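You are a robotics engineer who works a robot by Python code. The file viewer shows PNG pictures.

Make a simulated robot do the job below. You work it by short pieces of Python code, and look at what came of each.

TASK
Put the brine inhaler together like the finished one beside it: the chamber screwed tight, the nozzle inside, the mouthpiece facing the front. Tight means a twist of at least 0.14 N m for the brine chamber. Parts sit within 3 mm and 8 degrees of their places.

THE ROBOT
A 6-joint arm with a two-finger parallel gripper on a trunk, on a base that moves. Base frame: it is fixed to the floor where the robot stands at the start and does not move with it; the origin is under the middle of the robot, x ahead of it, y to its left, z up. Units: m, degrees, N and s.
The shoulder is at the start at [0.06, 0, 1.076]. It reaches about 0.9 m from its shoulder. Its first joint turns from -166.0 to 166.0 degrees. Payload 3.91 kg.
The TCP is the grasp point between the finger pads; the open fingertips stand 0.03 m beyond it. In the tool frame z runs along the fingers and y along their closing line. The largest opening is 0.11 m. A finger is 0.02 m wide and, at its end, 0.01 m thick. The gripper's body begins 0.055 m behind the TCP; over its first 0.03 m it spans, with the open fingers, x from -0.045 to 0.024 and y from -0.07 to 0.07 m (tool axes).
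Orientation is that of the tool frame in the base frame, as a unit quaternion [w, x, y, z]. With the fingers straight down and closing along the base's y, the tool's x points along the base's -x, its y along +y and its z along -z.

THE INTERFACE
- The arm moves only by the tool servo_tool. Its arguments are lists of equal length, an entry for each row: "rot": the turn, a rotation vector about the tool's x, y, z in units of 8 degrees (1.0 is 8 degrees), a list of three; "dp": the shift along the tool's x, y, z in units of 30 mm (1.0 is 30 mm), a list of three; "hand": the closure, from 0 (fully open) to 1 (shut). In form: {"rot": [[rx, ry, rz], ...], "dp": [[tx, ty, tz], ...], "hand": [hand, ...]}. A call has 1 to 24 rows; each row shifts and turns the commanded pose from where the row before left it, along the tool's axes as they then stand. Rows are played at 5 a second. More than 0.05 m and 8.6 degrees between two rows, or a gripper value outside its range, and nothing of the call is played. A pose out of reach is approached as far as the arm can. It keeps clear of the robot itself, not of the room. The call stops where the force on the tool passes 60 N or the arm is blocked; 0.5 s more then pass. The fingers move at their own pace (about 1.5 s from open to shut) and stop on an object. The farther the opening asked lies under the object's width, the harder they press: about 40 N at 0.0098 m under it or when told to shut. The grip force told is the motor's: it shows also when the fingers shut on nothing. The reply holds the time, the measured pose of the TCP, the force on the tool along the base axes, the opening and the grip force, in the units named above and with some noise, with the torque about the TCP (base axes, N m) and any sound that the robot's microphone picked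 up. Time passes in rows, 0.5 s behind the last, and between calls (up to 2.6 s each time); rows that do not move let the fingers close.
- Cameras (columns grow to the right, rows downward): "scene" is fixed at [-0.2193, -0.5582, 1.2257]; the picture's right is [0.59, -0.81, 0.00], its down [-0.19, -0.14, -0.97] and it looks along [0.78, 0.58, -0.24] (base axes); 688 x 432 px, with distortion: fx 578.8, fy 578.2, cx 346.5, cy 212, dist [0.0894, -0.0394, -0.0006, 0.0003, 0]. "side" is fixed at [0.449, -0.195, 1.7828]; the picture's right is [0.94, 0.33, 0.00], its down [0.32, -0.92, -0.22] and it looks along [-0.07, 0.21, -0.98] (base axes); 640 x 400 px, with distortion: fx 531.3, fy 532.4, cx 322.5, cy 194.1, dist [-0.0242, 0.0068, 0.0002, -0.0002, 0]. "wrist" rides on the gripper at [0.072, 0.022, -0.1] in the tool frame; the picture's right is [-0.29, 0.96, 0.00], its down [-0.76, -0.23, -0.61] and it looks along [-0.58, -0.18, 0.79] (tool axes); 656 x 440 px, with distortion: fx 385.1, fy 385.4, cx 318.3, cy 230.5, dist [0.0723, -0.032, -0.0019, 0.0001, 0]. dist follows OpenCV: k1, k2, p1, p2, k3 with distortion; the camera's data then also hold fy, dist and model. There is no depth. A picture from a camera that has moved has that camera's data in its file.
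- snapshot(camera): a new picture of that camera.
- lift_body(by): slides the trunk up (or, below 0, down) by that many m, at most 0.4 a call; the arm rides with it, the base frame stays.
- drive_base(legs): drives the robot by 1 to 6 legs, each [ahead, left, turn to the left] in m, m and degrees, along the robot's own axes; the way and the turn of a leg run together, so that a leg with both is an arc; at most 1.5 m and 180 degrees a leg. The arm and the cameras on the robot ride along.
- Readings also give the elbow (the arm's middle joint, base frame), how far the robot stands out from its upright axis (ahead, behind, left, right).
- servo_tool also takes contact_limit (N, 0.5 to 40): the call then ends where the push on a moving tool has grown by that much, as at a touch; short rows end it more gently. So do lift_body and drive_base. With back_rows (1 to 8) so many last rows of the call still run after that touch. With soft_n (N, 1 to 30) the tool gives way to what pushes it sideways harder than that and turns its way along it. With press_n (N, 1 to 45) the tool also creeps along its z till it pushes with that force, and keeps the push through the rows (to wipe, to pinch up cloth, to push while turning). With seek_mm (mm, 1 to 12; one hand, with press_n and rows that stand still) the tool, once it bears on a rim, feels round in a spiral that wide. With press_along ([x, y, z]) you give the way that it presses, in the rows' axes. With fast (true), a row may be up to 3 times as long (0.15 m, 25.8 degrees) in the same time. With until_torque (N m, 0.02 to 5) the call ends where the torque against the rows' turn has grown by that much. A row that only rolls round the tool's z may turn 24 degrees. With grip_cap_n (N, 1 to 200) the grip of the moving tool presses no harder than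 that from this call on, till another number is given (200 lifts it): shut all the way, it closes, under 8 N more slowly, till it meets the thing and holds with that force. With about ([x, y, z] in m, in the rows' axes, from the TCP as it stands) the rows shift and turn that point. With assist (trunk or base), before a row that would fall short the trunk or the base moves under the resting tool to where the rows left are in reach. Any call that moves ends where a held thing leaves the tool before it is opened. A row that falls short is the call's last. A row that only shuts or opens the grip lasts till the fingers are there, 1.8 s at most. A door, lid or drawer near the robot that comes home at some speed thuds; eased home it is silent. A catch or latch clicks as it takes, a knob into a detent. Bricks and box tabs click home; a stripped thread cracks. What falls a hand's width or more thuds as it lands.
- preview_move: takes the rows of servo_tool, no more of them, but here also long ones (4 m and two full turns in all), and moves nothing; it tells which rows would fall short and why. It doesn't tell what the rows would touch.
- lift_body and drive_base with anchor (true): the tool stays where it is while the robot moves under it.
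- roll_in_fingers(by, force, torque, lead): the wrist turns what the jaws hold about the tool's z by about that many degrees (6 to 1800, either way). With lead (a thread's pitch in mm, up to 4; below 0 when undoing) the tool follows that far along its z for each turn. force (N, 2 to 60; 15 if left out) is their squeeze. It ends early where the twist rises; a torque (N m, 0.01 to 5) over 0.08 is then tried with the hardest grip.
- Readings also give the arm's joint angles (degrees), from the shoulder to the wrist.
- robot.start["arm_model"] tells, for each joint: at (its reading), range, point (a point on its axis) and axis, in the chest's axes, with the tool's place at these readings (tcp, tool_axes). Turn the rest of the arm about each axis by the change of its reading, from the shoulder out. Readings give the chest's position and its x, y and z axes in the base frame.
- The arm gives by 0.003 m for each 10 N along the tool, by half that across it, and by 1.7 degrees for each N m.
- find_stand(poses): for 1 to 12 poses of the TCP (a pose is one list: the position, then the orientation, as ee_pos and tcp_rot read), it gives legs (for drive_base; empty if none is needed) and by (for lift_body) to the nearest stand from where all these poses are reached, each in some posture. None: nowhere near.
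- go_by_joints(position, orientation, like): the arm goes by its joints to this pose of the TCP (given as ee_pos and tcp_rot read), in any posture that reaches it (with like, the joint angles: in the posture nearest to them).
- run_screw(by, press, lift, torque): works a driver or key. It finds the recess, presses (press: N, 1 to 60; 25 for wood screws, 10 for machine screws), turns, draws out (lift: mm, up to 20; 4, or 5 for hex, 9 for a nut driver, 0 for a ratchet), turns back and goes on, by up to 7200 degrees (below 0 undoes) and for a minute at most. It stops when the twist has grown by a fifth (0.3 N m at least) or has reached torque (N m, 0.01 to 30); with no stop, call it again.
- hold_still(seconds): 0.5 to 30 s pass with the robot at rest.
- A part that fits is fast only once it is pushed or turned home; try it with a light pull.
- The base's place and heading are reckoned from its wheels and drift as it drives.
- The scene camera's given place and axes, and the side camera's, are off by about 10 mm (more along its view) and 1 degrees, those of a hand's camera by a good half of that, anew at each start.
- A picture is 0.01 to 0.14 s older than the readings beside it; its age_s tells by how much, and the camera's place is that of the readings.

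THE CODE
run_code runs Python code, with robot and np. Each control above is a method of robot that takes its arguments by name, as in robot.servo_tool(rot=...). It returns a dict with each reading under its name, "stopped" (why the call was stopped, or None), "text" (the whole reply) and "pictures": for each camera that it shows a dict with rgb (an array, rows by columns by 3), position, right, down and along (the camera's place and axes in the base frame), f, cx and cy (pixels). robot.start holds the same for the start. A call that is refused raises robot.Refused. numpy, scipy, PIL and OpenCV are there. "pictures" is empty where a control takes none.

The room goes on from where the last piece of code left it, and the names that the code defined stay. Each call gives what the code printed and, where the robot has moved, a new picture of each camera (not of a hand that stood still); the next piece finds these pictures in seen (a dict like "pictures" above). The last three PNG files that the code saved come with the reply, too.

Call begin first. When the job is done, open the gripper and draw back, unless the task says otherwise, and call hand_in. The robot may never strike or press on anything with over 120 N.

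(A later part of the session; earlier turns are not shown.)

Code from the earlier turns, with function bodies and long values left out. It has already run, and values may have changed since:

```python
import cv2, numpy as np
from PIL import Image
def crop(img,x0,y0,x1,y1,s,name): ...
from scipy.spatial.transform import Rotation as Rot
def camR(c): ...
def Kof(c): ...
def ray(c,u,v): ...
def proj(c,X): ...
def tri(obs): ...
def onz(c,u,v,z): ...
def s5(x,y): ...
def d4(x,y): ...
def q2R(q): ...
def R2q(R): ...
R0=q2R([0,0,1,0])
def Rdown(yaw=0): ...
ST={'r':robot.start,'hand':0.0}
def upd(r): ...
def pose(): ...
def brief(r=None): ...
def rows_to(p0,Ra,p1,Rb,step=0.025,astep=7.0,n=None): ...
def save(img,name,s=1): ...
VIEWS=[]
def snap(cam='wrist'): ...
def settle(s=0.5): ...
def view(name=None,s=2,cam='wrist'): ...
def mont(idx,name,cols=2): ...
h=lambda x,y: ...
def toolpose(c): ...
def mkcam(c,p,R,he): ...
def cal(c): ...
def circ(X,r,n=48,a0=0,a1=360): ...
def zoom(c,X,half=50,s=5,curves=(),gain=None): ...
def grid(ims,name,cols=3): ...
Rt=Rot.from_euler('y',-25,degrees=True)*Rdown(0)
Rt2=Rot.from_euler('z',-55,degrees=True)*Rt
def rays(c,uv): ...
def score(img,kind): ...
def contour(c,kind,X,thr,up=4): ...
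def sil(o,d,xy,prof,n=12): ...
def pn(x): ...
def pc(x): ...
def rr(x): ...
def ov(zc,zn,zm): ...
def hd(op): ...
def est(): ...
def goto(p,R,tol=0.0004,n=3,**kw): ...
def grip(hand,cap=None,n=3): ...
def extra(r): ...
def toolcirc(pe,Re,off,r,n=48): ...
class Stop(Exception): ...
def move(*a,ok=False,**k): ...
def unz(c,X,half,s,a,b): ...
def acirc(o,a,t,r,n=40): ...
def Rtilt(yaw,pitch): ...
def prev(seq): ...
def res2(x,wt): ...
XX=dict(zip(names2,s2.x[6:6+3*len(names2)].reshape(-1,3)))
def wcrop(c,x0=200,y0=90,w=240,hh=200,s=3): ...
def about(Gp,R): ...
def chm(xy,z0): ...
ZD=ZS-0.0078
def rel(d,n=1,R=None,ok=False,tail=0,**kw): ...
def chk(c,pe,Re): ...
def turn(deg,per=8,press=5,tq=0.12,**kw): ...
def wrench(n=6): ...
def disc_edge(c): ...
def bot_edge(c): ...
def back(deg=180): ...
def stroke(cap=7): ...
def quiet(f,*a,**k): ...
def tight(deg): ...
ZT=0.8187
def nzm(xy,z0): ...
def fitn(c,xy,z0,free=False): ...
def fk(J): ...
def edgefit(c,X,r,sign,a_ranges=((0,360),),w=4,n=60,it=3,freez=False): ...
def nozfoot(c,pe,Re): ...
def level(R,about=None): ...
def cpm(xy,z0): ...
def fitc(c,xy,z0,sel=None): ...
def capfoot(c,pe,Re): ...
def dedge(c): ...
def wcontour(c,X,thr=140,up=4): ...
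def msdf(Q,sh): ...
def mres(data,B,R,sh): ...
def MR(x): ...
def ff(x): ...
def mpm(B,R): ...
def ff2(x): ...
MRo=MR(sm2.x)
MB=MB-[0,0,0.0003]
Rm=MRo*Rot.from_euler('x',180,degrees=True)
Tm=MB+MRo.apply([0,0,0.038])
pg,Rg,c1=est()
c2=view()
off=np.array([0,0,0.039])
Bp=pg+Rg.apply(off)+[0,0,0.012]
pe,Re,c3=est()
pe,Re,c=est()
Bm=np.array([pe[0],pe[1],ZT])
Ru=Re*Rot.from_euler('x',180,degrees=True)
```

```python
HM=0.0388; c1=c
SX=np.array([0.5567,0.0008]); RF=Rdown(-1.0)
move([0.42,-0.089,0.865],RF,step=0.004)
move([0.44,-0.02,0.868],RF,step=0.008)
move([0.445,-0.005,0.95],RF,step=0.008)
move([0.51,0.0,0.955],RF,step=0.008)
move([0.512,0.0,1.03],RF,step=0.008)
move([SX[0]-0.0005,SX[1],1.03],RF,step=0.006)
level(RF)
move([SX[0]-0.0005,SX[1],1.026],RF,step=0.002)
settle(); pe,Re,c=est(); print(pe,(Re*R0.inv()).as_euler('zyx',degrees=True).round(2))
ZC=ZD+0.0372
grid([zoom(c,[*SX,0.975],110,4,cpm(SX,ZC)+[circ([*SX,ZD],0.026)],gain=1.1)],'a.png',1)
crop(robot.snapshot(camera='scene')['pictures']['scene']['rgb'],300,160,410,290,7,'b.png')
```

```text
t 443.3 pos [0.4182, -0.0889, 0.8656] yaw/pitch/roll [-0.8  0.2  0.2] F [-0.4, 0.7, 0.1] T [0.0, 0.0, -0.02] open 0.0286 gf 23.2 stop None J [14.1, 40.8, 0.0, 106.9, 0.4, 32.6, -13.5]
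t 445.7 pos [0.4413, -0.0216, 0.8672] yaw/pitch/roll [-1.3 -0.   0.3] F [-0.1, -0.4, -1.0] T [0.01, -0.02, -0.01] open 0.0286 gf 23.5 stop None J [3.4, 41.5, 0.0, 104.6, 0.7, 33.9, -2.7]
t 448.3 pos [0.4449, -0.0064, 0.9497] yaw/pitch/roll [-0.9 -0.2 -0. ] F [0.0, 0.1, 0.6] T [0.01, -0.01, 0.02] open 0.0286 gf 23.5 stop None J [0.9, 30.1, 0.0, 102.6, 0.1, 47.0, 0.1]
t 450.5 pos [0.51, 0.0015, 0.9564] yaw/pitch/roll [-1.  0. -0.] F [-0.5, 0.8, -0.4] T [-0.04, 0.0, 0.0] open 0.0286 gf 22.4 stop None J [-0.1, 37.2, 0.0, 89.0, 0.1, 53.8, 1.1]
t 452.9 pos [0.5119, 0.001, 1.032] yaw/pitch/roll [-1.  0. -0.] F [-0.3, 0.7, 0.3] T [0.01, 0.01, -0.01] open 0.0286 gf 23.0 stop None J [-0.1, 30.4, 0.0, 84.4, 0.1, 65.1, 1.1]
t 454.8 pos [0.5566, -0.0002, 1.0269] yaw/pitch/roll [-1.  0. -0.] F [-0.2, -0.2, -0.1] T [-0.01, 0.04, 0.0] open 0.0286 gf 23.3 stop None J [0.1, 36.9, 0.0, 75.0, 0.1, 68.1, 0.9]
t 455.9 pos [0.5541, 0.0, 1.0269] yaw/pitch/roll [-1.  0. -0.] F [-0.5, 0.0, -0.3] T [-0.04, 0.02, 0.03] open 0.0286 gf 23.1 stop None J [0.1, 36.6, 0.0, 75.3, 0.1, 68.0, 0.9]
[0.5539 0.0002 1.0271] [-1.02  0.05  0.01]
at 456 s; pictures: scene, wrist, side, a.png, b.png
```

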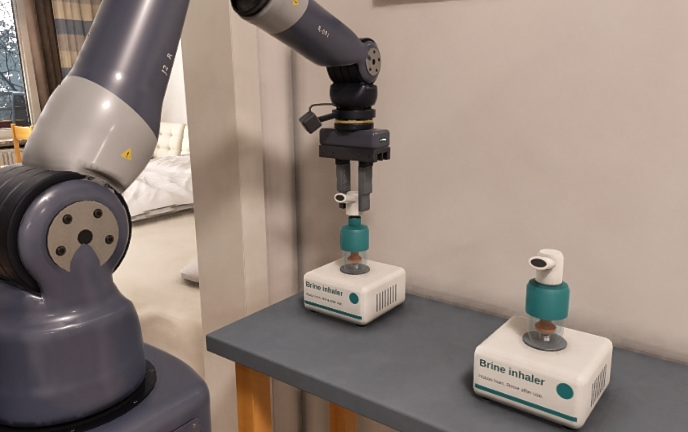

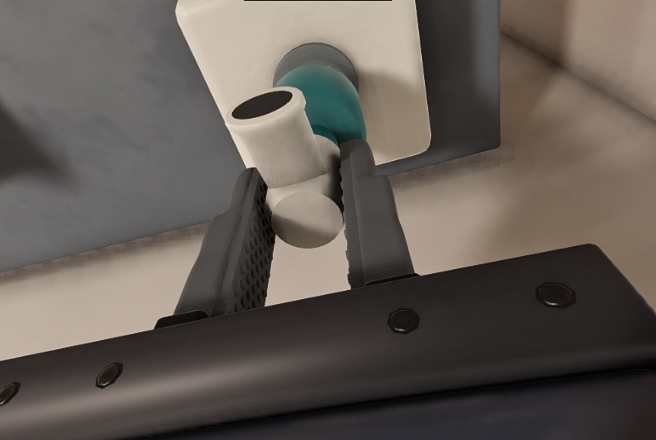

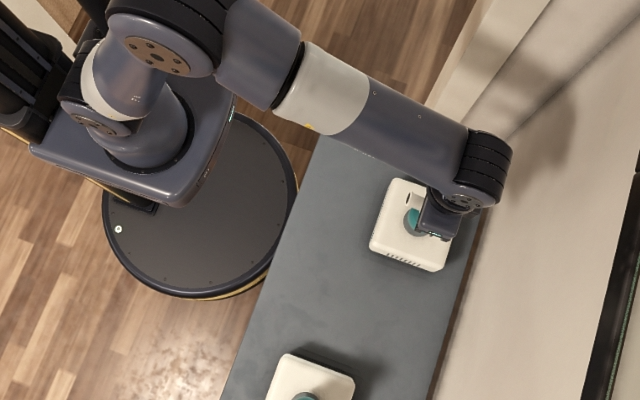

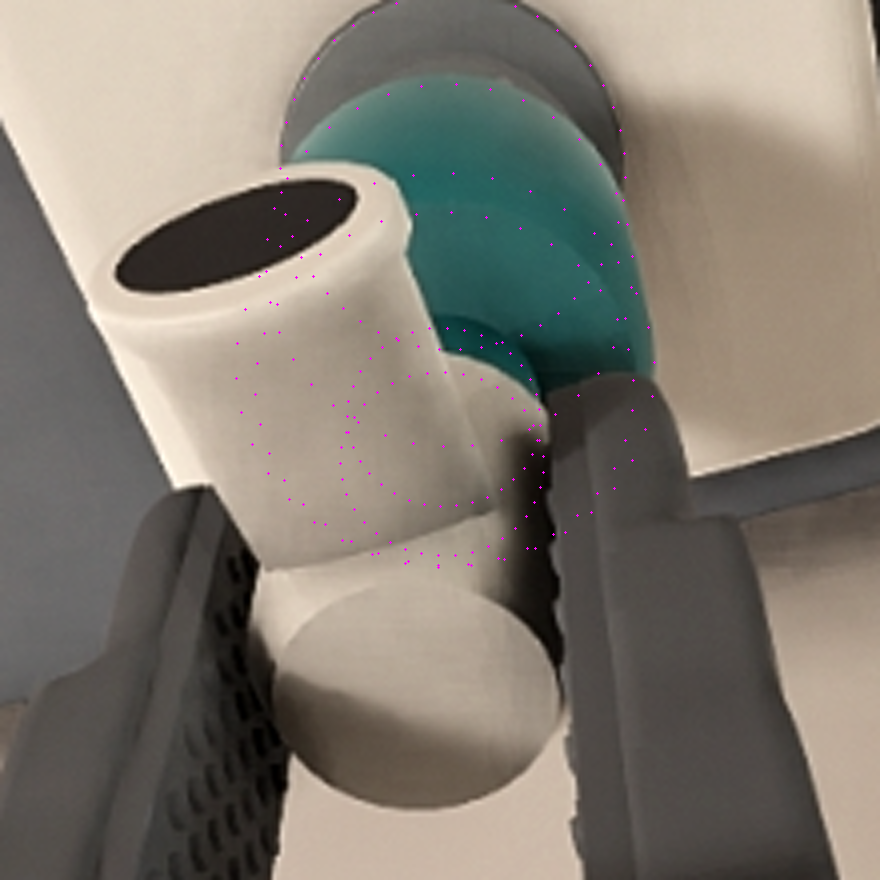

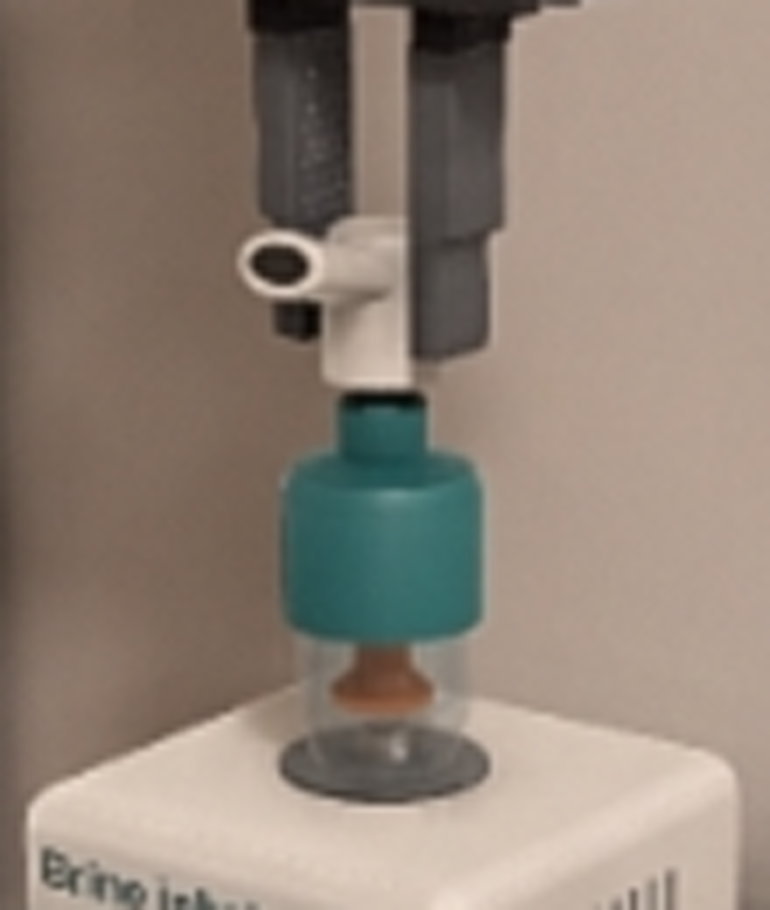

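```python
for k in range(5):
    settle(); pe,Re,c=est(); X,q=edgefit(c,[*SX,ZD-0.0005],0.026,+1,((95,235),),w=6); nf=(pe+Re.apply([-0.0004,0,HM]))[:2]; d=X[:2]-nf
    print(pe,(Re*R0.inv()).as_euler('zyx',degrees=True).round(2),'disc',X,q,'foot',nf,'d',d)
    if np.hypot(*d)<0.0005: break
    rel([*(d*0.8),0],R=RF)
r=rel([0,0,-0.022],n=22,R=RF,contact_limit=4,ok=True)
settle(); extra(ST['r']); pe,Re,c=est(); print(pe,'foot over disc',pe[2]-HM-ZD)
grid([wcrop(x,200,30,200,240,3) for x in (c1,c)],'a.png',2)
crop(robot.snapshot(camera='scene')['pictures']['scene']['rgb'],300,160,410,290,7,'b.png')
```

```text
[0.5539 0.0002 1.0271] [-1.02  0.05  0.01] disc [0.5558 0.0008 0.8905] 0.0090357704397373 foot [0.5543 0.0002] d [0.0015 0.0006]
t 457.3 pos [0.5563, 0.0004, 1.0274] yaw/pitch/roll [-1.  0. -0.] F [0.6, -0.1, 0.0] T [0.02, -0.02, 0.0] open 0.0286 gf 23.0 stop None J [0.0, 36.7, 0.0, 75.0, 0.1, 68.2, 1.0]
[0.5555 0.0006 1.0276] [-1.02 -0.03  0.01] disc [0.5568 0.0007 0.8905] 0.011332613429046456 foot [0.556  0.0006] d [0.0009 0.0001]
t 458.2 pos [0.5568, 0.0013, 1.0258] yaw/pitch/roll [-1.  0. -0.] F [-0.3, -0.3, -0.2] T [0.0, 0.01, 0.02] open 0.0286 gf 24.0 stop None J [0.0, 36.9, 0.0, 74.9, 0.1, 68.2, 1.0]
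[0.5571 0.0013 1.026 ] [-1.    0.03  0.02] disc [0.5572 0.001  0.8905] 0.00979188637991249 foot [0.5575 0.0013] d [-0.0003 -0.0003]
t 461.8 pos [0.5565, 0.0007, 1.0178] yaw/pitch/roll [-1.   0.2 -0.1] F [-2.3, -1.9, -1.0] T [-0.07, 0.08, 0.0] open 0.0286 gf 22.6 stop stopped in row 13: the force on the tool changed by as much as was asked; the commanded pose now lies on the row's line, as far along as the tool got J [-0.2, 37.7, 0.0, 75.4, -0.1, 67.0, 1.2]
  > stopped in row 13: the force on the tool changed by as much as was asked; the commanded pose now lies on the row's line, as far along as the tool got
  > mean force: [-2.45, -1.76, -0.36]
[0.5561 0.0013 1.0173] foot over disc 0.08754567912368283
at 462 s; pictures: scene, wrist, side, a.png, b.png
```

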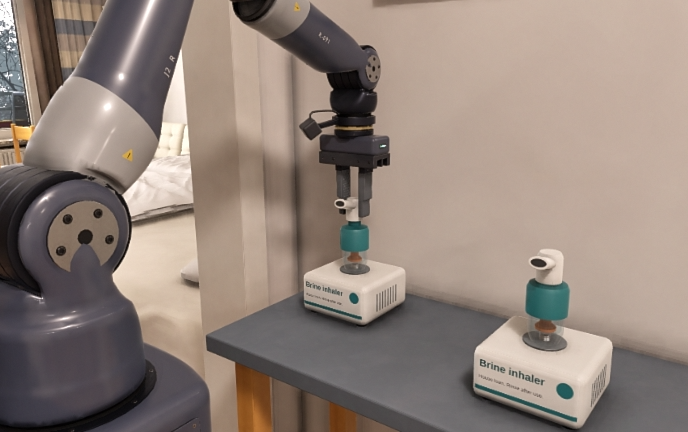

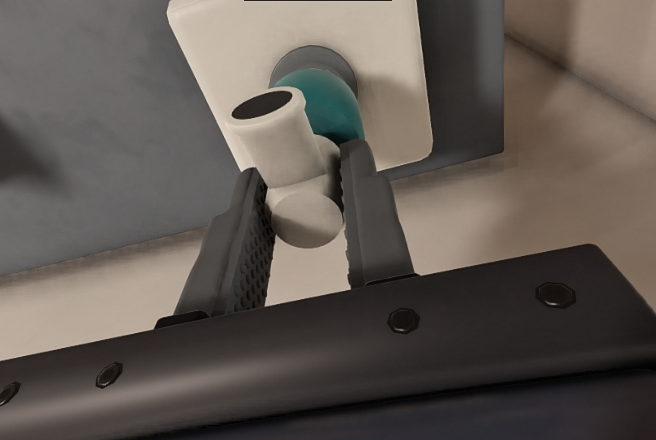

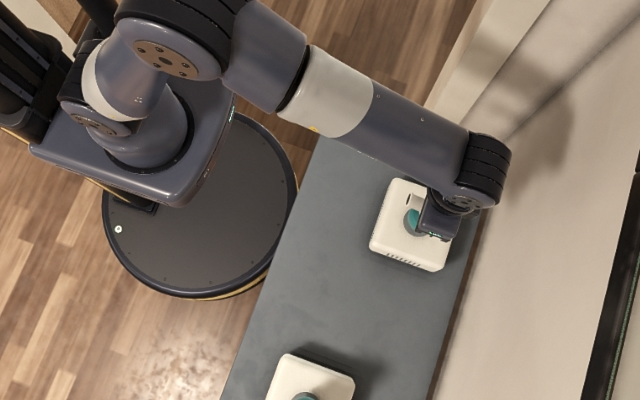

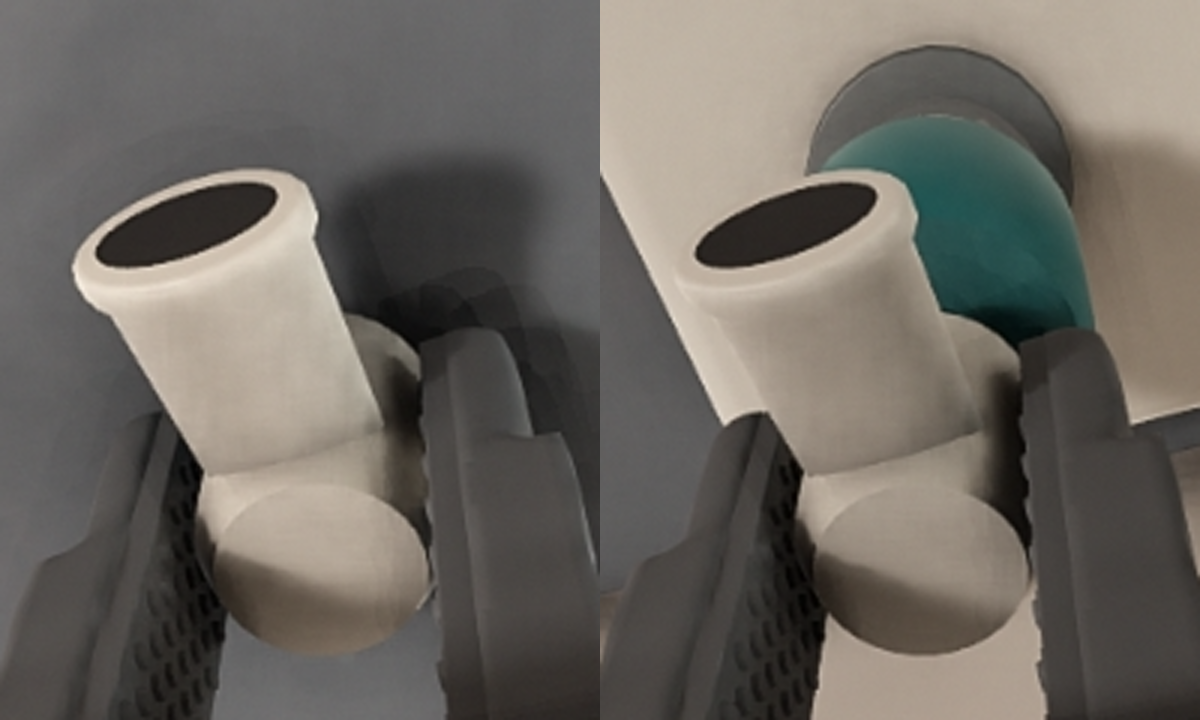

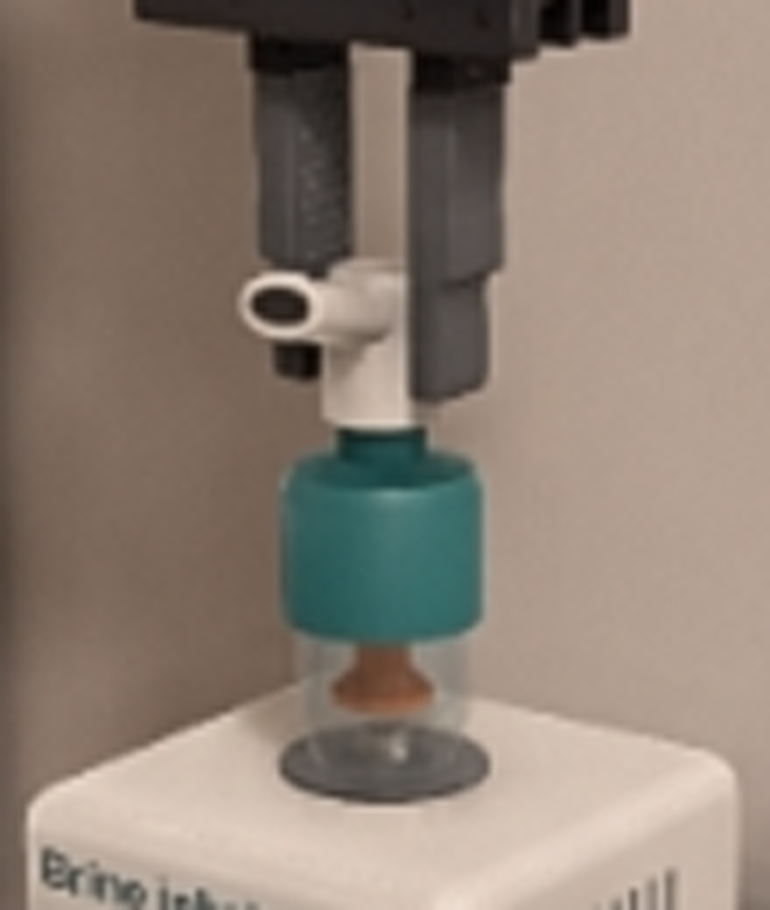

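```python
rel([-0.0007,-0.0005,0],R=RF,tail=2)
r=rel([0,0,-0.012],n=16,R=RF,contact_limit=7,ok=True)
settle(); extra(ST['r']); pe,Re,c=est(); print(pe,'foot over disc',pe[2]-HM-ZD)
grid([wcrop(x,200,30,200,240,3) for x in (c1,c)],'a.png',2)
crop(robot.snapshot(camera='scene')['pictures']['scene']['rgb'],300,160,410,290,7,'b.png')
```

```text
t 463.0 pos [0.5561, 0.0007, 1.0179] yaw/pitch/roll [-1.  0. -0.] F [1.0, -2.6, -0.4] T [-0.04, -0.02, -0.02] open 0.0286 gf 22.9 stop None J [-0.2, 37.5, 0.0, 75.8, -0.1, 66.6, 1.2]
  > mean force: [-0.12, -1.8, -0.66]
t 466.0 pos [0.5553, 0.002, 1.0128] yaw/pitch/roll [-1.  -0.2 -0.1] F [-0.1, -0.2, -1.6] T [-0.03, -0.03, 0.02] open 0.0286 gf 23.1 stop stopped in row 12: the force on the tool changed by as much as was asked; the commanded pose now lies on the row's line, as far along as the tool got J [-0.1, 37.8, 0.0, 76.2, -0.1, 65.7, 1.2]
  > stopped in row 12: the force on the tool changed by as much as was asked; the commanded pose now lies on the row's line, as far along as the tool got
  > mean force: [0.07, -1.37, -1.35]
[0.5553 0.0017 1.0126] foot over disc 0.08278219182180213
at 466 s; pictures: scene, wrist, side, a.png, b.png
```

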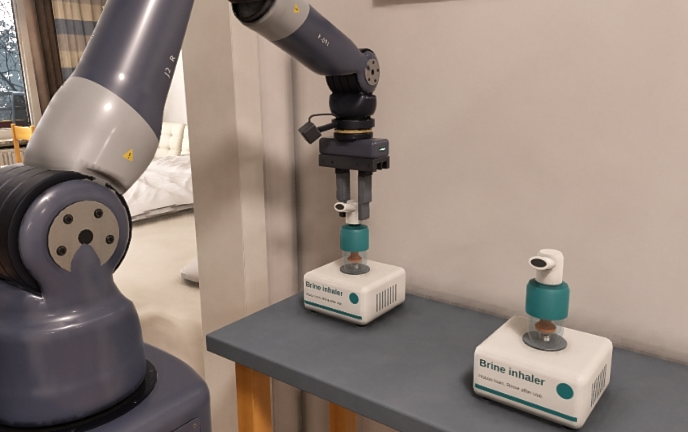

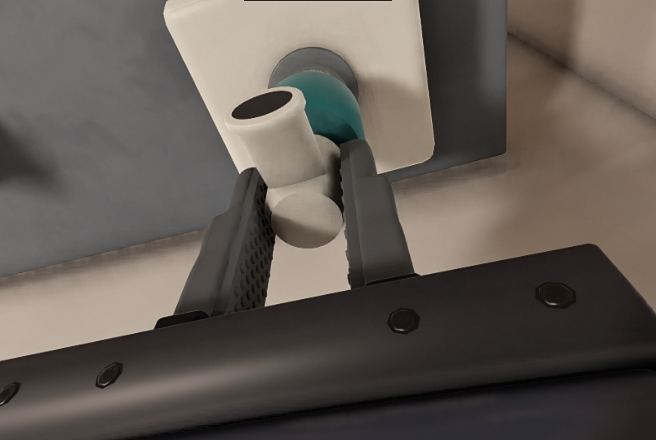

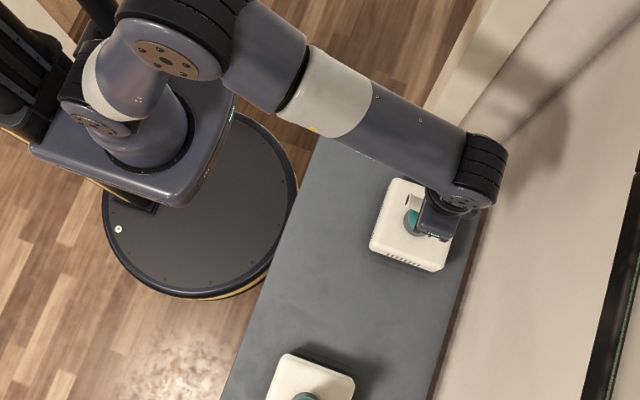

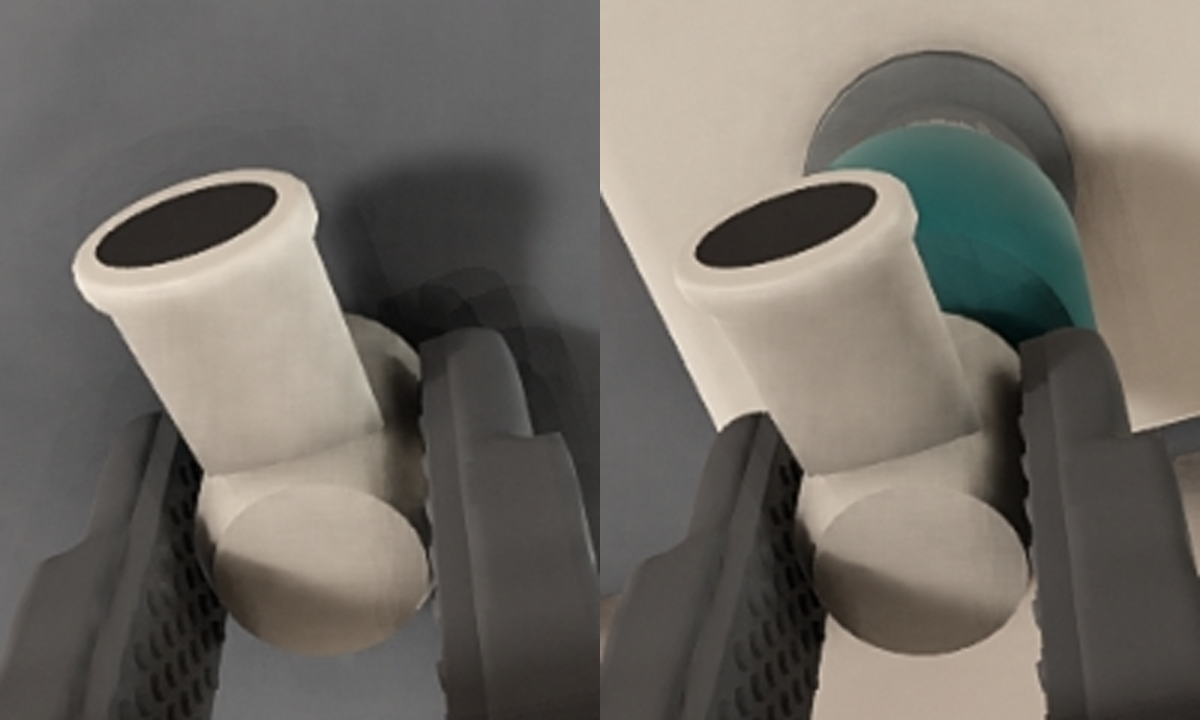

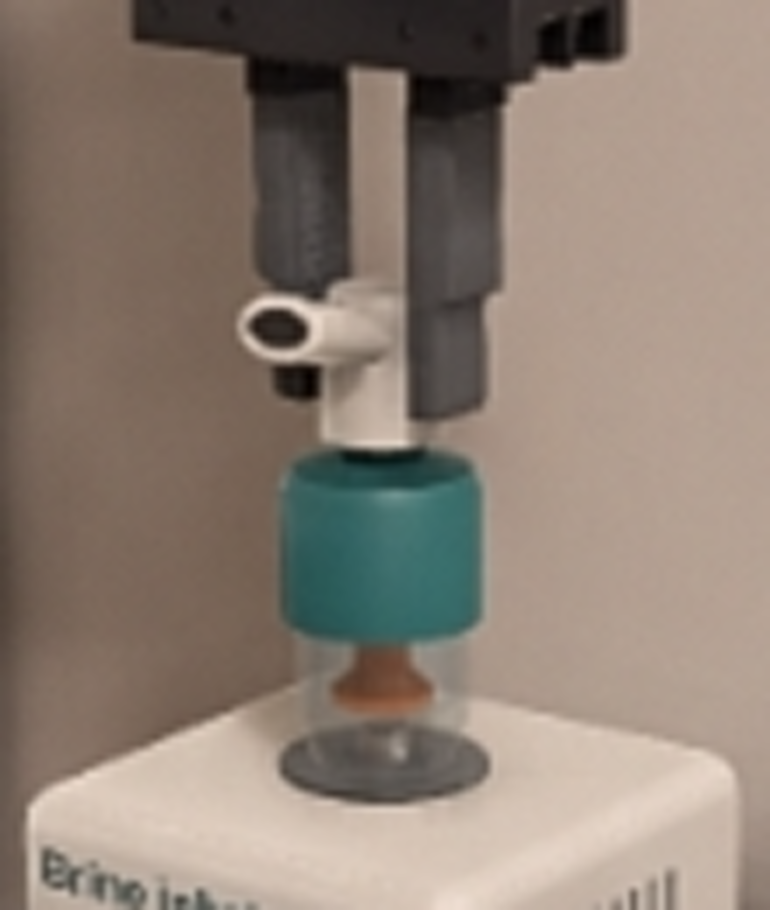

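```python
for pn_ in (8,12,16):
    r=upd(robot.servo_tool(rot=[[0,0,0]]*10,dp=[[0,0,0]]*10,hand=[1]*10,press_n=pn_)); brief(); extra(r)
    pe,Re,c=est(); print(pe,'foot over disc',pe[2]-HM-ZD)
    if 'heard' in r['text']: break
grid([wcrop(x,200,30,200,240,3) for x in (c1,c)],'a.png',2)
crop(robot.snapshot(camera='scene')['pictures']['scene']['rgb'],300,160,410,290,7,'b.png')
```

```text
t 468.8 pos [0.5558, 0.0011, 1.008] yaw/pitch/roll [-1.   0.  -0.3] F [-0.2, -2.2, 6.8] T [-0.06, -0.06, -0.02] open 0.0286 gf 23.2 stop None J [-0.3, 38.3, 0.0, 76.2, -0.3, 65.6, 1.4]
  > mean force: [0.69, -2.41, 5.87]
  > heard: snap
[0.5563 0.0019 1.0085] foot over disc 0.07867578915997497
at 469 s; pictures: scene, wrist, side, a.png, b.png
```

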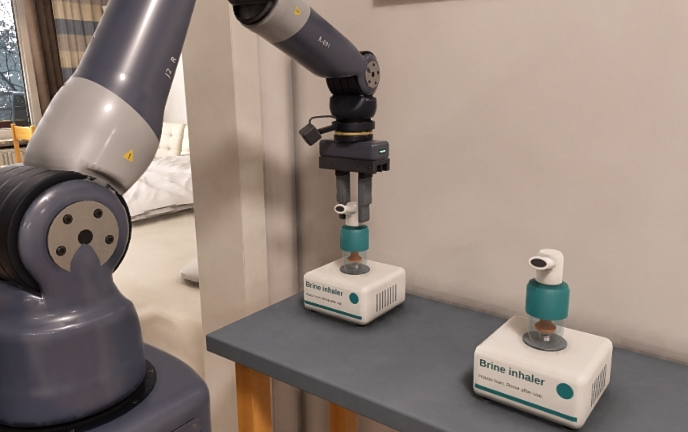

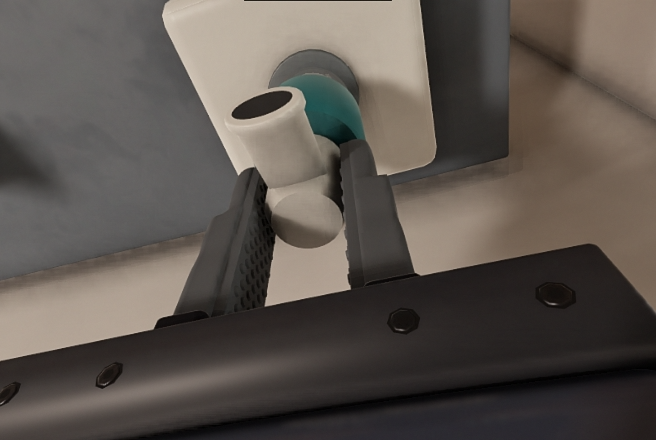

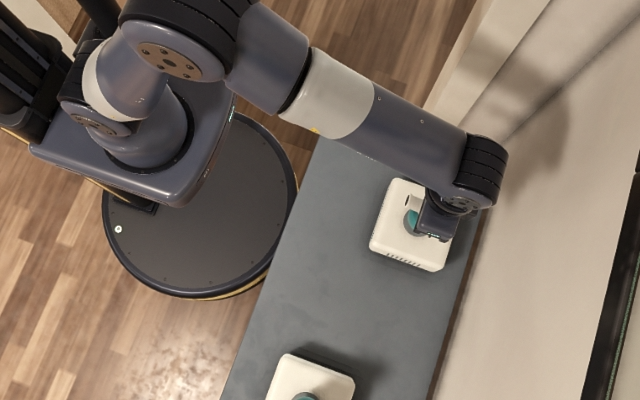

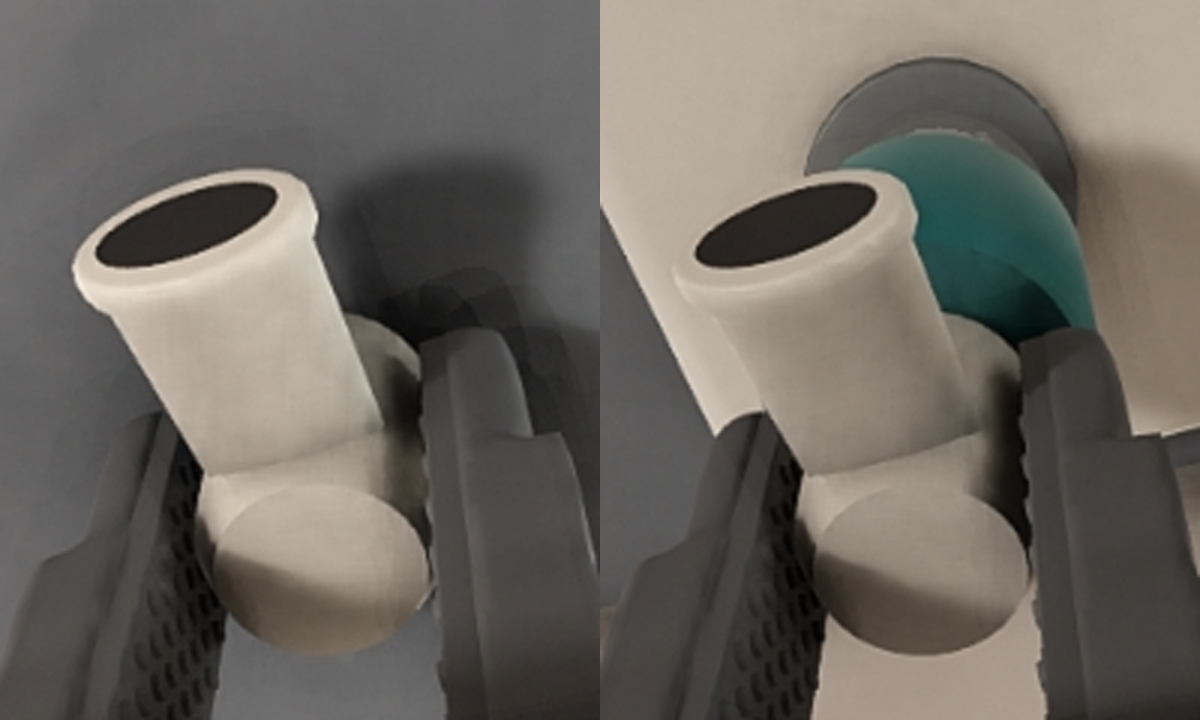

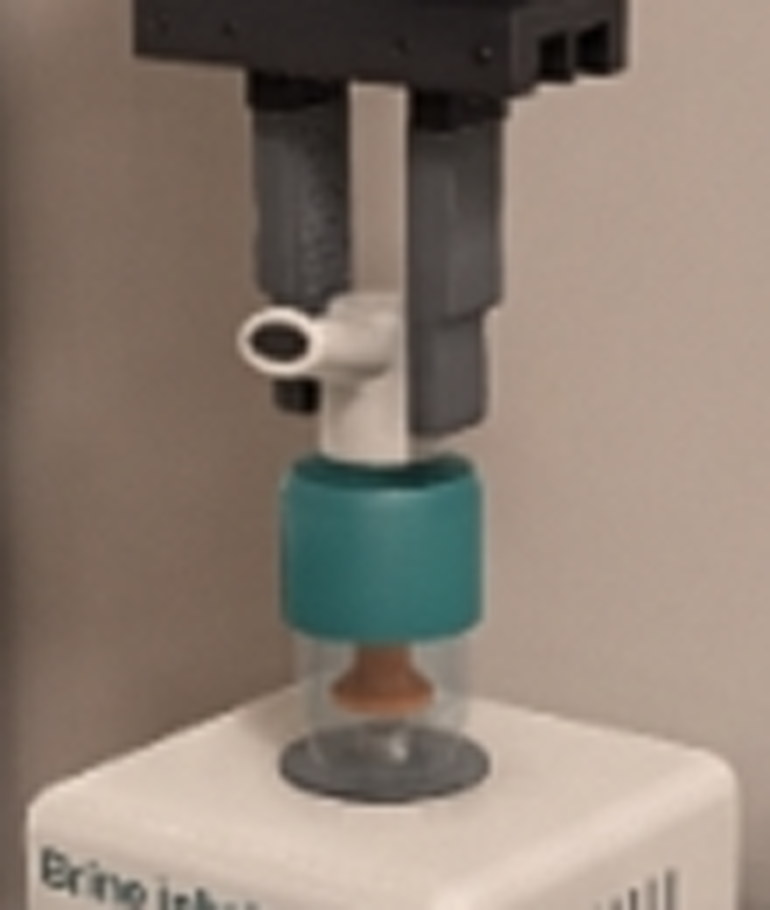

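```python
r=upd(robot.servo_tool(rot=[[0,0,0]]*8,dp=[[0,0,0]]*8,hand=[1]*8,press_n=12)); brief(); extra(r)
for i in range(8):
    r=rel([0,-0.0001,0.001 if i else 0.002],tail=3,R=RF)
    if r['mean force'][2]<-1.8: break
rel([0,0,-0.001],tail=1,R=RF)
grip(hd(0.07),None,3)
rel([0,0,0.055],n=6,R=RF)
move([0.53,0.0,1.07],Rdown(0),hand=0); settle(); pe,Re,cT1=est()
save(cT1['rgb'],'a.png',2)
```

```text
t 470.6 pos [0.5555, 0.001, 1.0076] yaw/pitch/roll [-0.9 -0.1 -0.2] F [-0.6, -2.0, 11.4] T [-0.05, -0.06, -0.03] open 0.0286 gf 22.9 stop None J [-0.2, 38.4, 0.0, 76.3, -0.3, 65.3, 1.4]
  > mean force: [0.05, -2.49, 11.16]
t 471.4 pos [0.5552, 0.0008, 1.0076] yaw/pitch/roll [-1.  -0.2 -0.2] F [0.2, 0.7, 6.6] T [0.03, -0.07, -0.02] open 0.0286 gf 23.3 stop None J [-0.2, 38.1, 0.0, 76.6, -0.2, 64.9, 1.3]
  > mean force: [1.0, 0.19, 7.17]
t 472.3 pos [0.5552, 0.0007, 1.0076] yaw/pitch/roll [-1.  -0.2 -0.2] F [1.0, 1.4, 7.7] T [0.04, -0.05, -0.01] open 0.0286 gf 23.1 stop None J [-0.2, 38.1, 0.0, 76.6, -0.2, 64.9, 1.3]
  > mean force: [0.34, 0.62, 7.33]
t 473.2 pos [0.5554, 0.0008, 1.0076] yaw/pitch/roll [-1.  -0.1 -0.3] F [0.0, -0.4, 5.4] T [0.02, -0.03, 0.01] open 0.0286 gf 22.9 stop None J [-0.2, 38.2, 0.0, 76.5, -0.3, 65.1, 1.3]
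  > mean force: [-0.45, -0.17, 5.2]
t 474.1 pos [0.5552, 0.0007, 1.0076] yaw/pitch/roll [-1.  -0.2 -0.2] F [2.0, 1.4, 3.6] T [0.06, -0.08, -0.03] open 0.0286 gf 23.3 stop None J [-0.1, 38.1, 0.0, 76.6, -0.2, 64.9, 1.2]
  > mean force: [1.11, 0.45, 3.12]
t 475.0 pos [0.5552, 0.0006, 1.0076] yaw/pitch/roll [-1.  -0.2 -0.2] F [2.3, 1.8, 1.1] T [0.09, -0.14, 0.04] open 0.0286 gf 22.5 stop None J [-0.1, 38.1, 0.0, 76.7, -0.2, 64.9, 1.2]
  > mean force: [1.89, 1.44, 1.55]
t 475.9 pos [0.5552, 0.0006, 1.0077] yaw/pitch/roll [-1.  -0.1 -0.2] F [3.1, 1.5, -0.3] T [0.06, -0.14, 0.02] open 0.0286 gf 22.9 stop None J [-0.1, 38.1, 0.0, 76.6, -0.1, 65.0, 1.2]
  > mean force: [2.58, 1.77, -0.64]
t 476.8 pos [0.5552, 0.0006, 1.0078] yaw/pitch/roll [-1.  -0.1 -0.2] F [2.4, 1.3, -2.4] T [0.07, -0.09, 0.02] open 0.0286 gf 23.7 stop None J [-0.1, 38.0, 0.0, 76.6, -0.1, 65.1, 1.2]
  > mean force: [2.35, 2.01, -2.49]
t 477.3 pos [0.5552, 0.0006, 1.0078] yaw/pitch/roll [-1.  -0.1 -0.2] F [2.5, 1.7, -2.0] T [0.06, -0.12, 0.01] open 0.0286 gf 23.4 stop None J [-0.1, 38.0, 0.0, 76.6, -0.1, 65.1, 1.2]
t 478.7 pos [0.5554, 0.0004, 1.0087] yaw/pitch/roll [-1.  -0.1 -0.2] F [-0.1, -0.3, -0.7] T [0.0, 0.02, -0.04] open 0.0703 gf 0.0 stop None J [-0.1, 38.1, 0.0, 76.4, -0.2, 65.3, 1.2]
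  > mean force: [0.27, 0.27, -0.43]
t 480.3 pos [0.5548, 0.0018, 1.0636] yaw/pitch/roll [-1.  -0.2 -0.2] F [-0.1, -0.8, 0.4] T [-0.03, -0.03, 0.0] open 0.0703 gf 0.1 stop None J [-0.3, 34.3, 0.0, 72.3, -0.2, 73.2, 1.3]
t 481.1 pos [0.5306, 0.0001, 1.0715] yaw/pitch/roll [-0.1  0.1  0.1] F [0.1, -0.3, 0.4] T [0.02, 0.03, -0.02] open 0.1097 gf 0.1 stop None J [0.2, 30.5, 0.0, 77.0, 0.2, 72.7, 0.0]
at 482 s; pictures: scene, wrist, side, a.png
```

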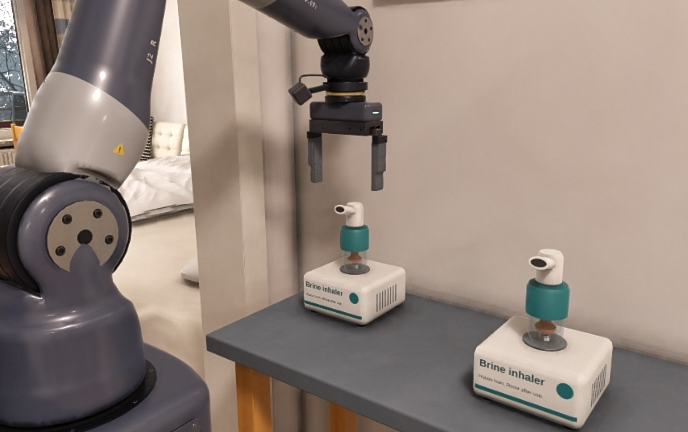

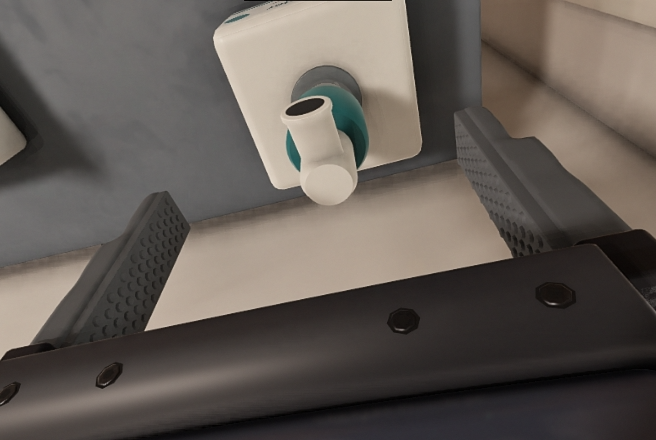

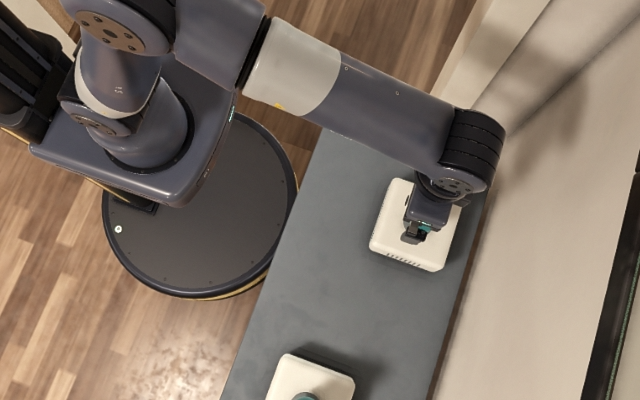

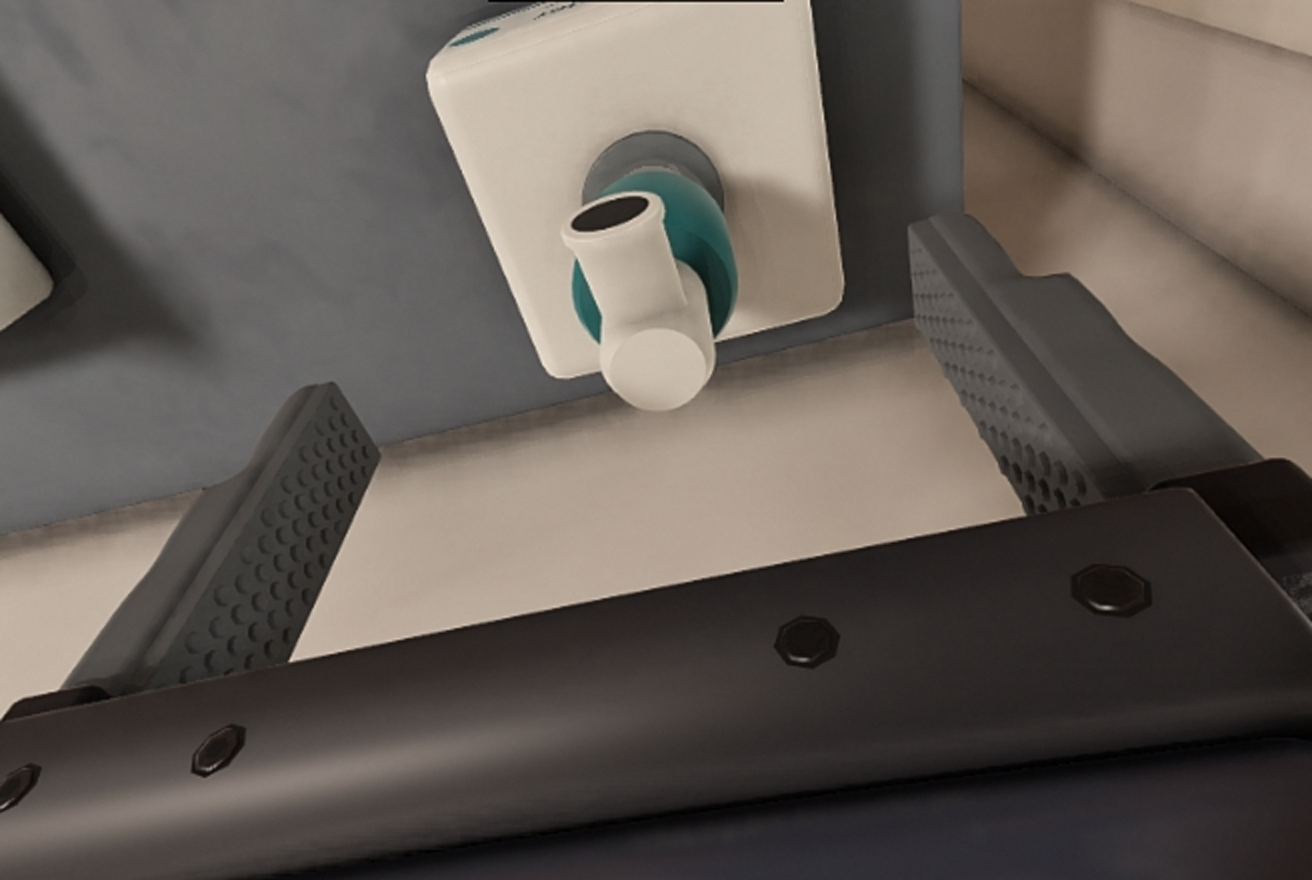

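```python
dF=np.r_[SX-XX['ft'][:2],0]
move([0.44,0.01,1.08],Rdown(0))
move(VIEWS[15]['tcp'][0]+dF,Rt); settle(); pe,Re,n15=est()
move(np.array([0.36,-0.26,1.06])+dF,Rot.from_euler('z',-30,degrees=True)*Rt)
move(VIEWS[16]['tcp'][0]+dF,Rt2); settle(); pe,Re,n16=est()
o15,o16=cal(VIEWS[15]),cal(VIEWS[16]); FX=XX['ft'][:2]
def stack(xy): return [circ([*xy,ZD],0.026),circ([*xy,ZD+0.017],0.0127,24),circ([*xy,ZD+0.0372],0.0242)]+mpm(np.r_[xy,ZD+0.0785],Rot.from_euler('z',179,degrees=True))
grid([zoom(o15,[*FX,0.95],100,3.5,stack(FX)),zoom(n15,[*SX,0.95],100,3.5,stack(SX)),zoom(o16,[*FX,0.95],100,3.5,stack(FX)),zoom(n16,[*SX,0.95],100,3.5,stack(SX))],'a.png',2)
Image.fromarray(np.hstack([o15['rgb'],n15['rgb']])).save('b.png')
```

```text
t 482.9 pos [0.4396, 0.0071, 1.0798] yaw/pitch/roll [-0.1  0.1  0. ] F [0.2, -0.5, 0.6] T [0.01, 0.02, -0.02] open 0.1097 gf 0.1 stop None J [-1.0, 16.7, 0.0, 94.2, 0.2, 69.0, 1.2]
t 484.2 pos [0.4372, 0.015, 1.0437] yaw/pitch/roll [  0.2 -25.2   0.1] F [0.3, 0.3, 0.1] T [0.01, 0.01, -0.01] open 0.1097 gf 0.2 stop None J [-2.7, 9.1, 0.0, 114.5, -2.1, 31.4, 4.1]
t 486.8 pos [0.4436, 0.0849, 1.0619] yaw/pitch/roll [-32.4 -21.6 -13.1] F [0.8, -0.2, 0.7] T [-0.02, -0.01, 0.0] open 0.1097 gf 0.1 stop None J [-22.6, 13.3, 0.0, 106.0, -27.0, 48.0, 68.4]
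t 488.7 pos [0.5014, 0.1083, 1.0442] yaw/pitch/roll [-57.6 -14.  -20.9] F [-0.6, -0.1, -1.0] T [-0.02, 0.0, -0.02] open 0.1097 gf 0.0 stop None J [-24.5, 28.0, 0.0, 89.2, -28.5, 61.1, 93.2]
at 489 s; pictures: scene, wrist, side, a.png, b.png
```

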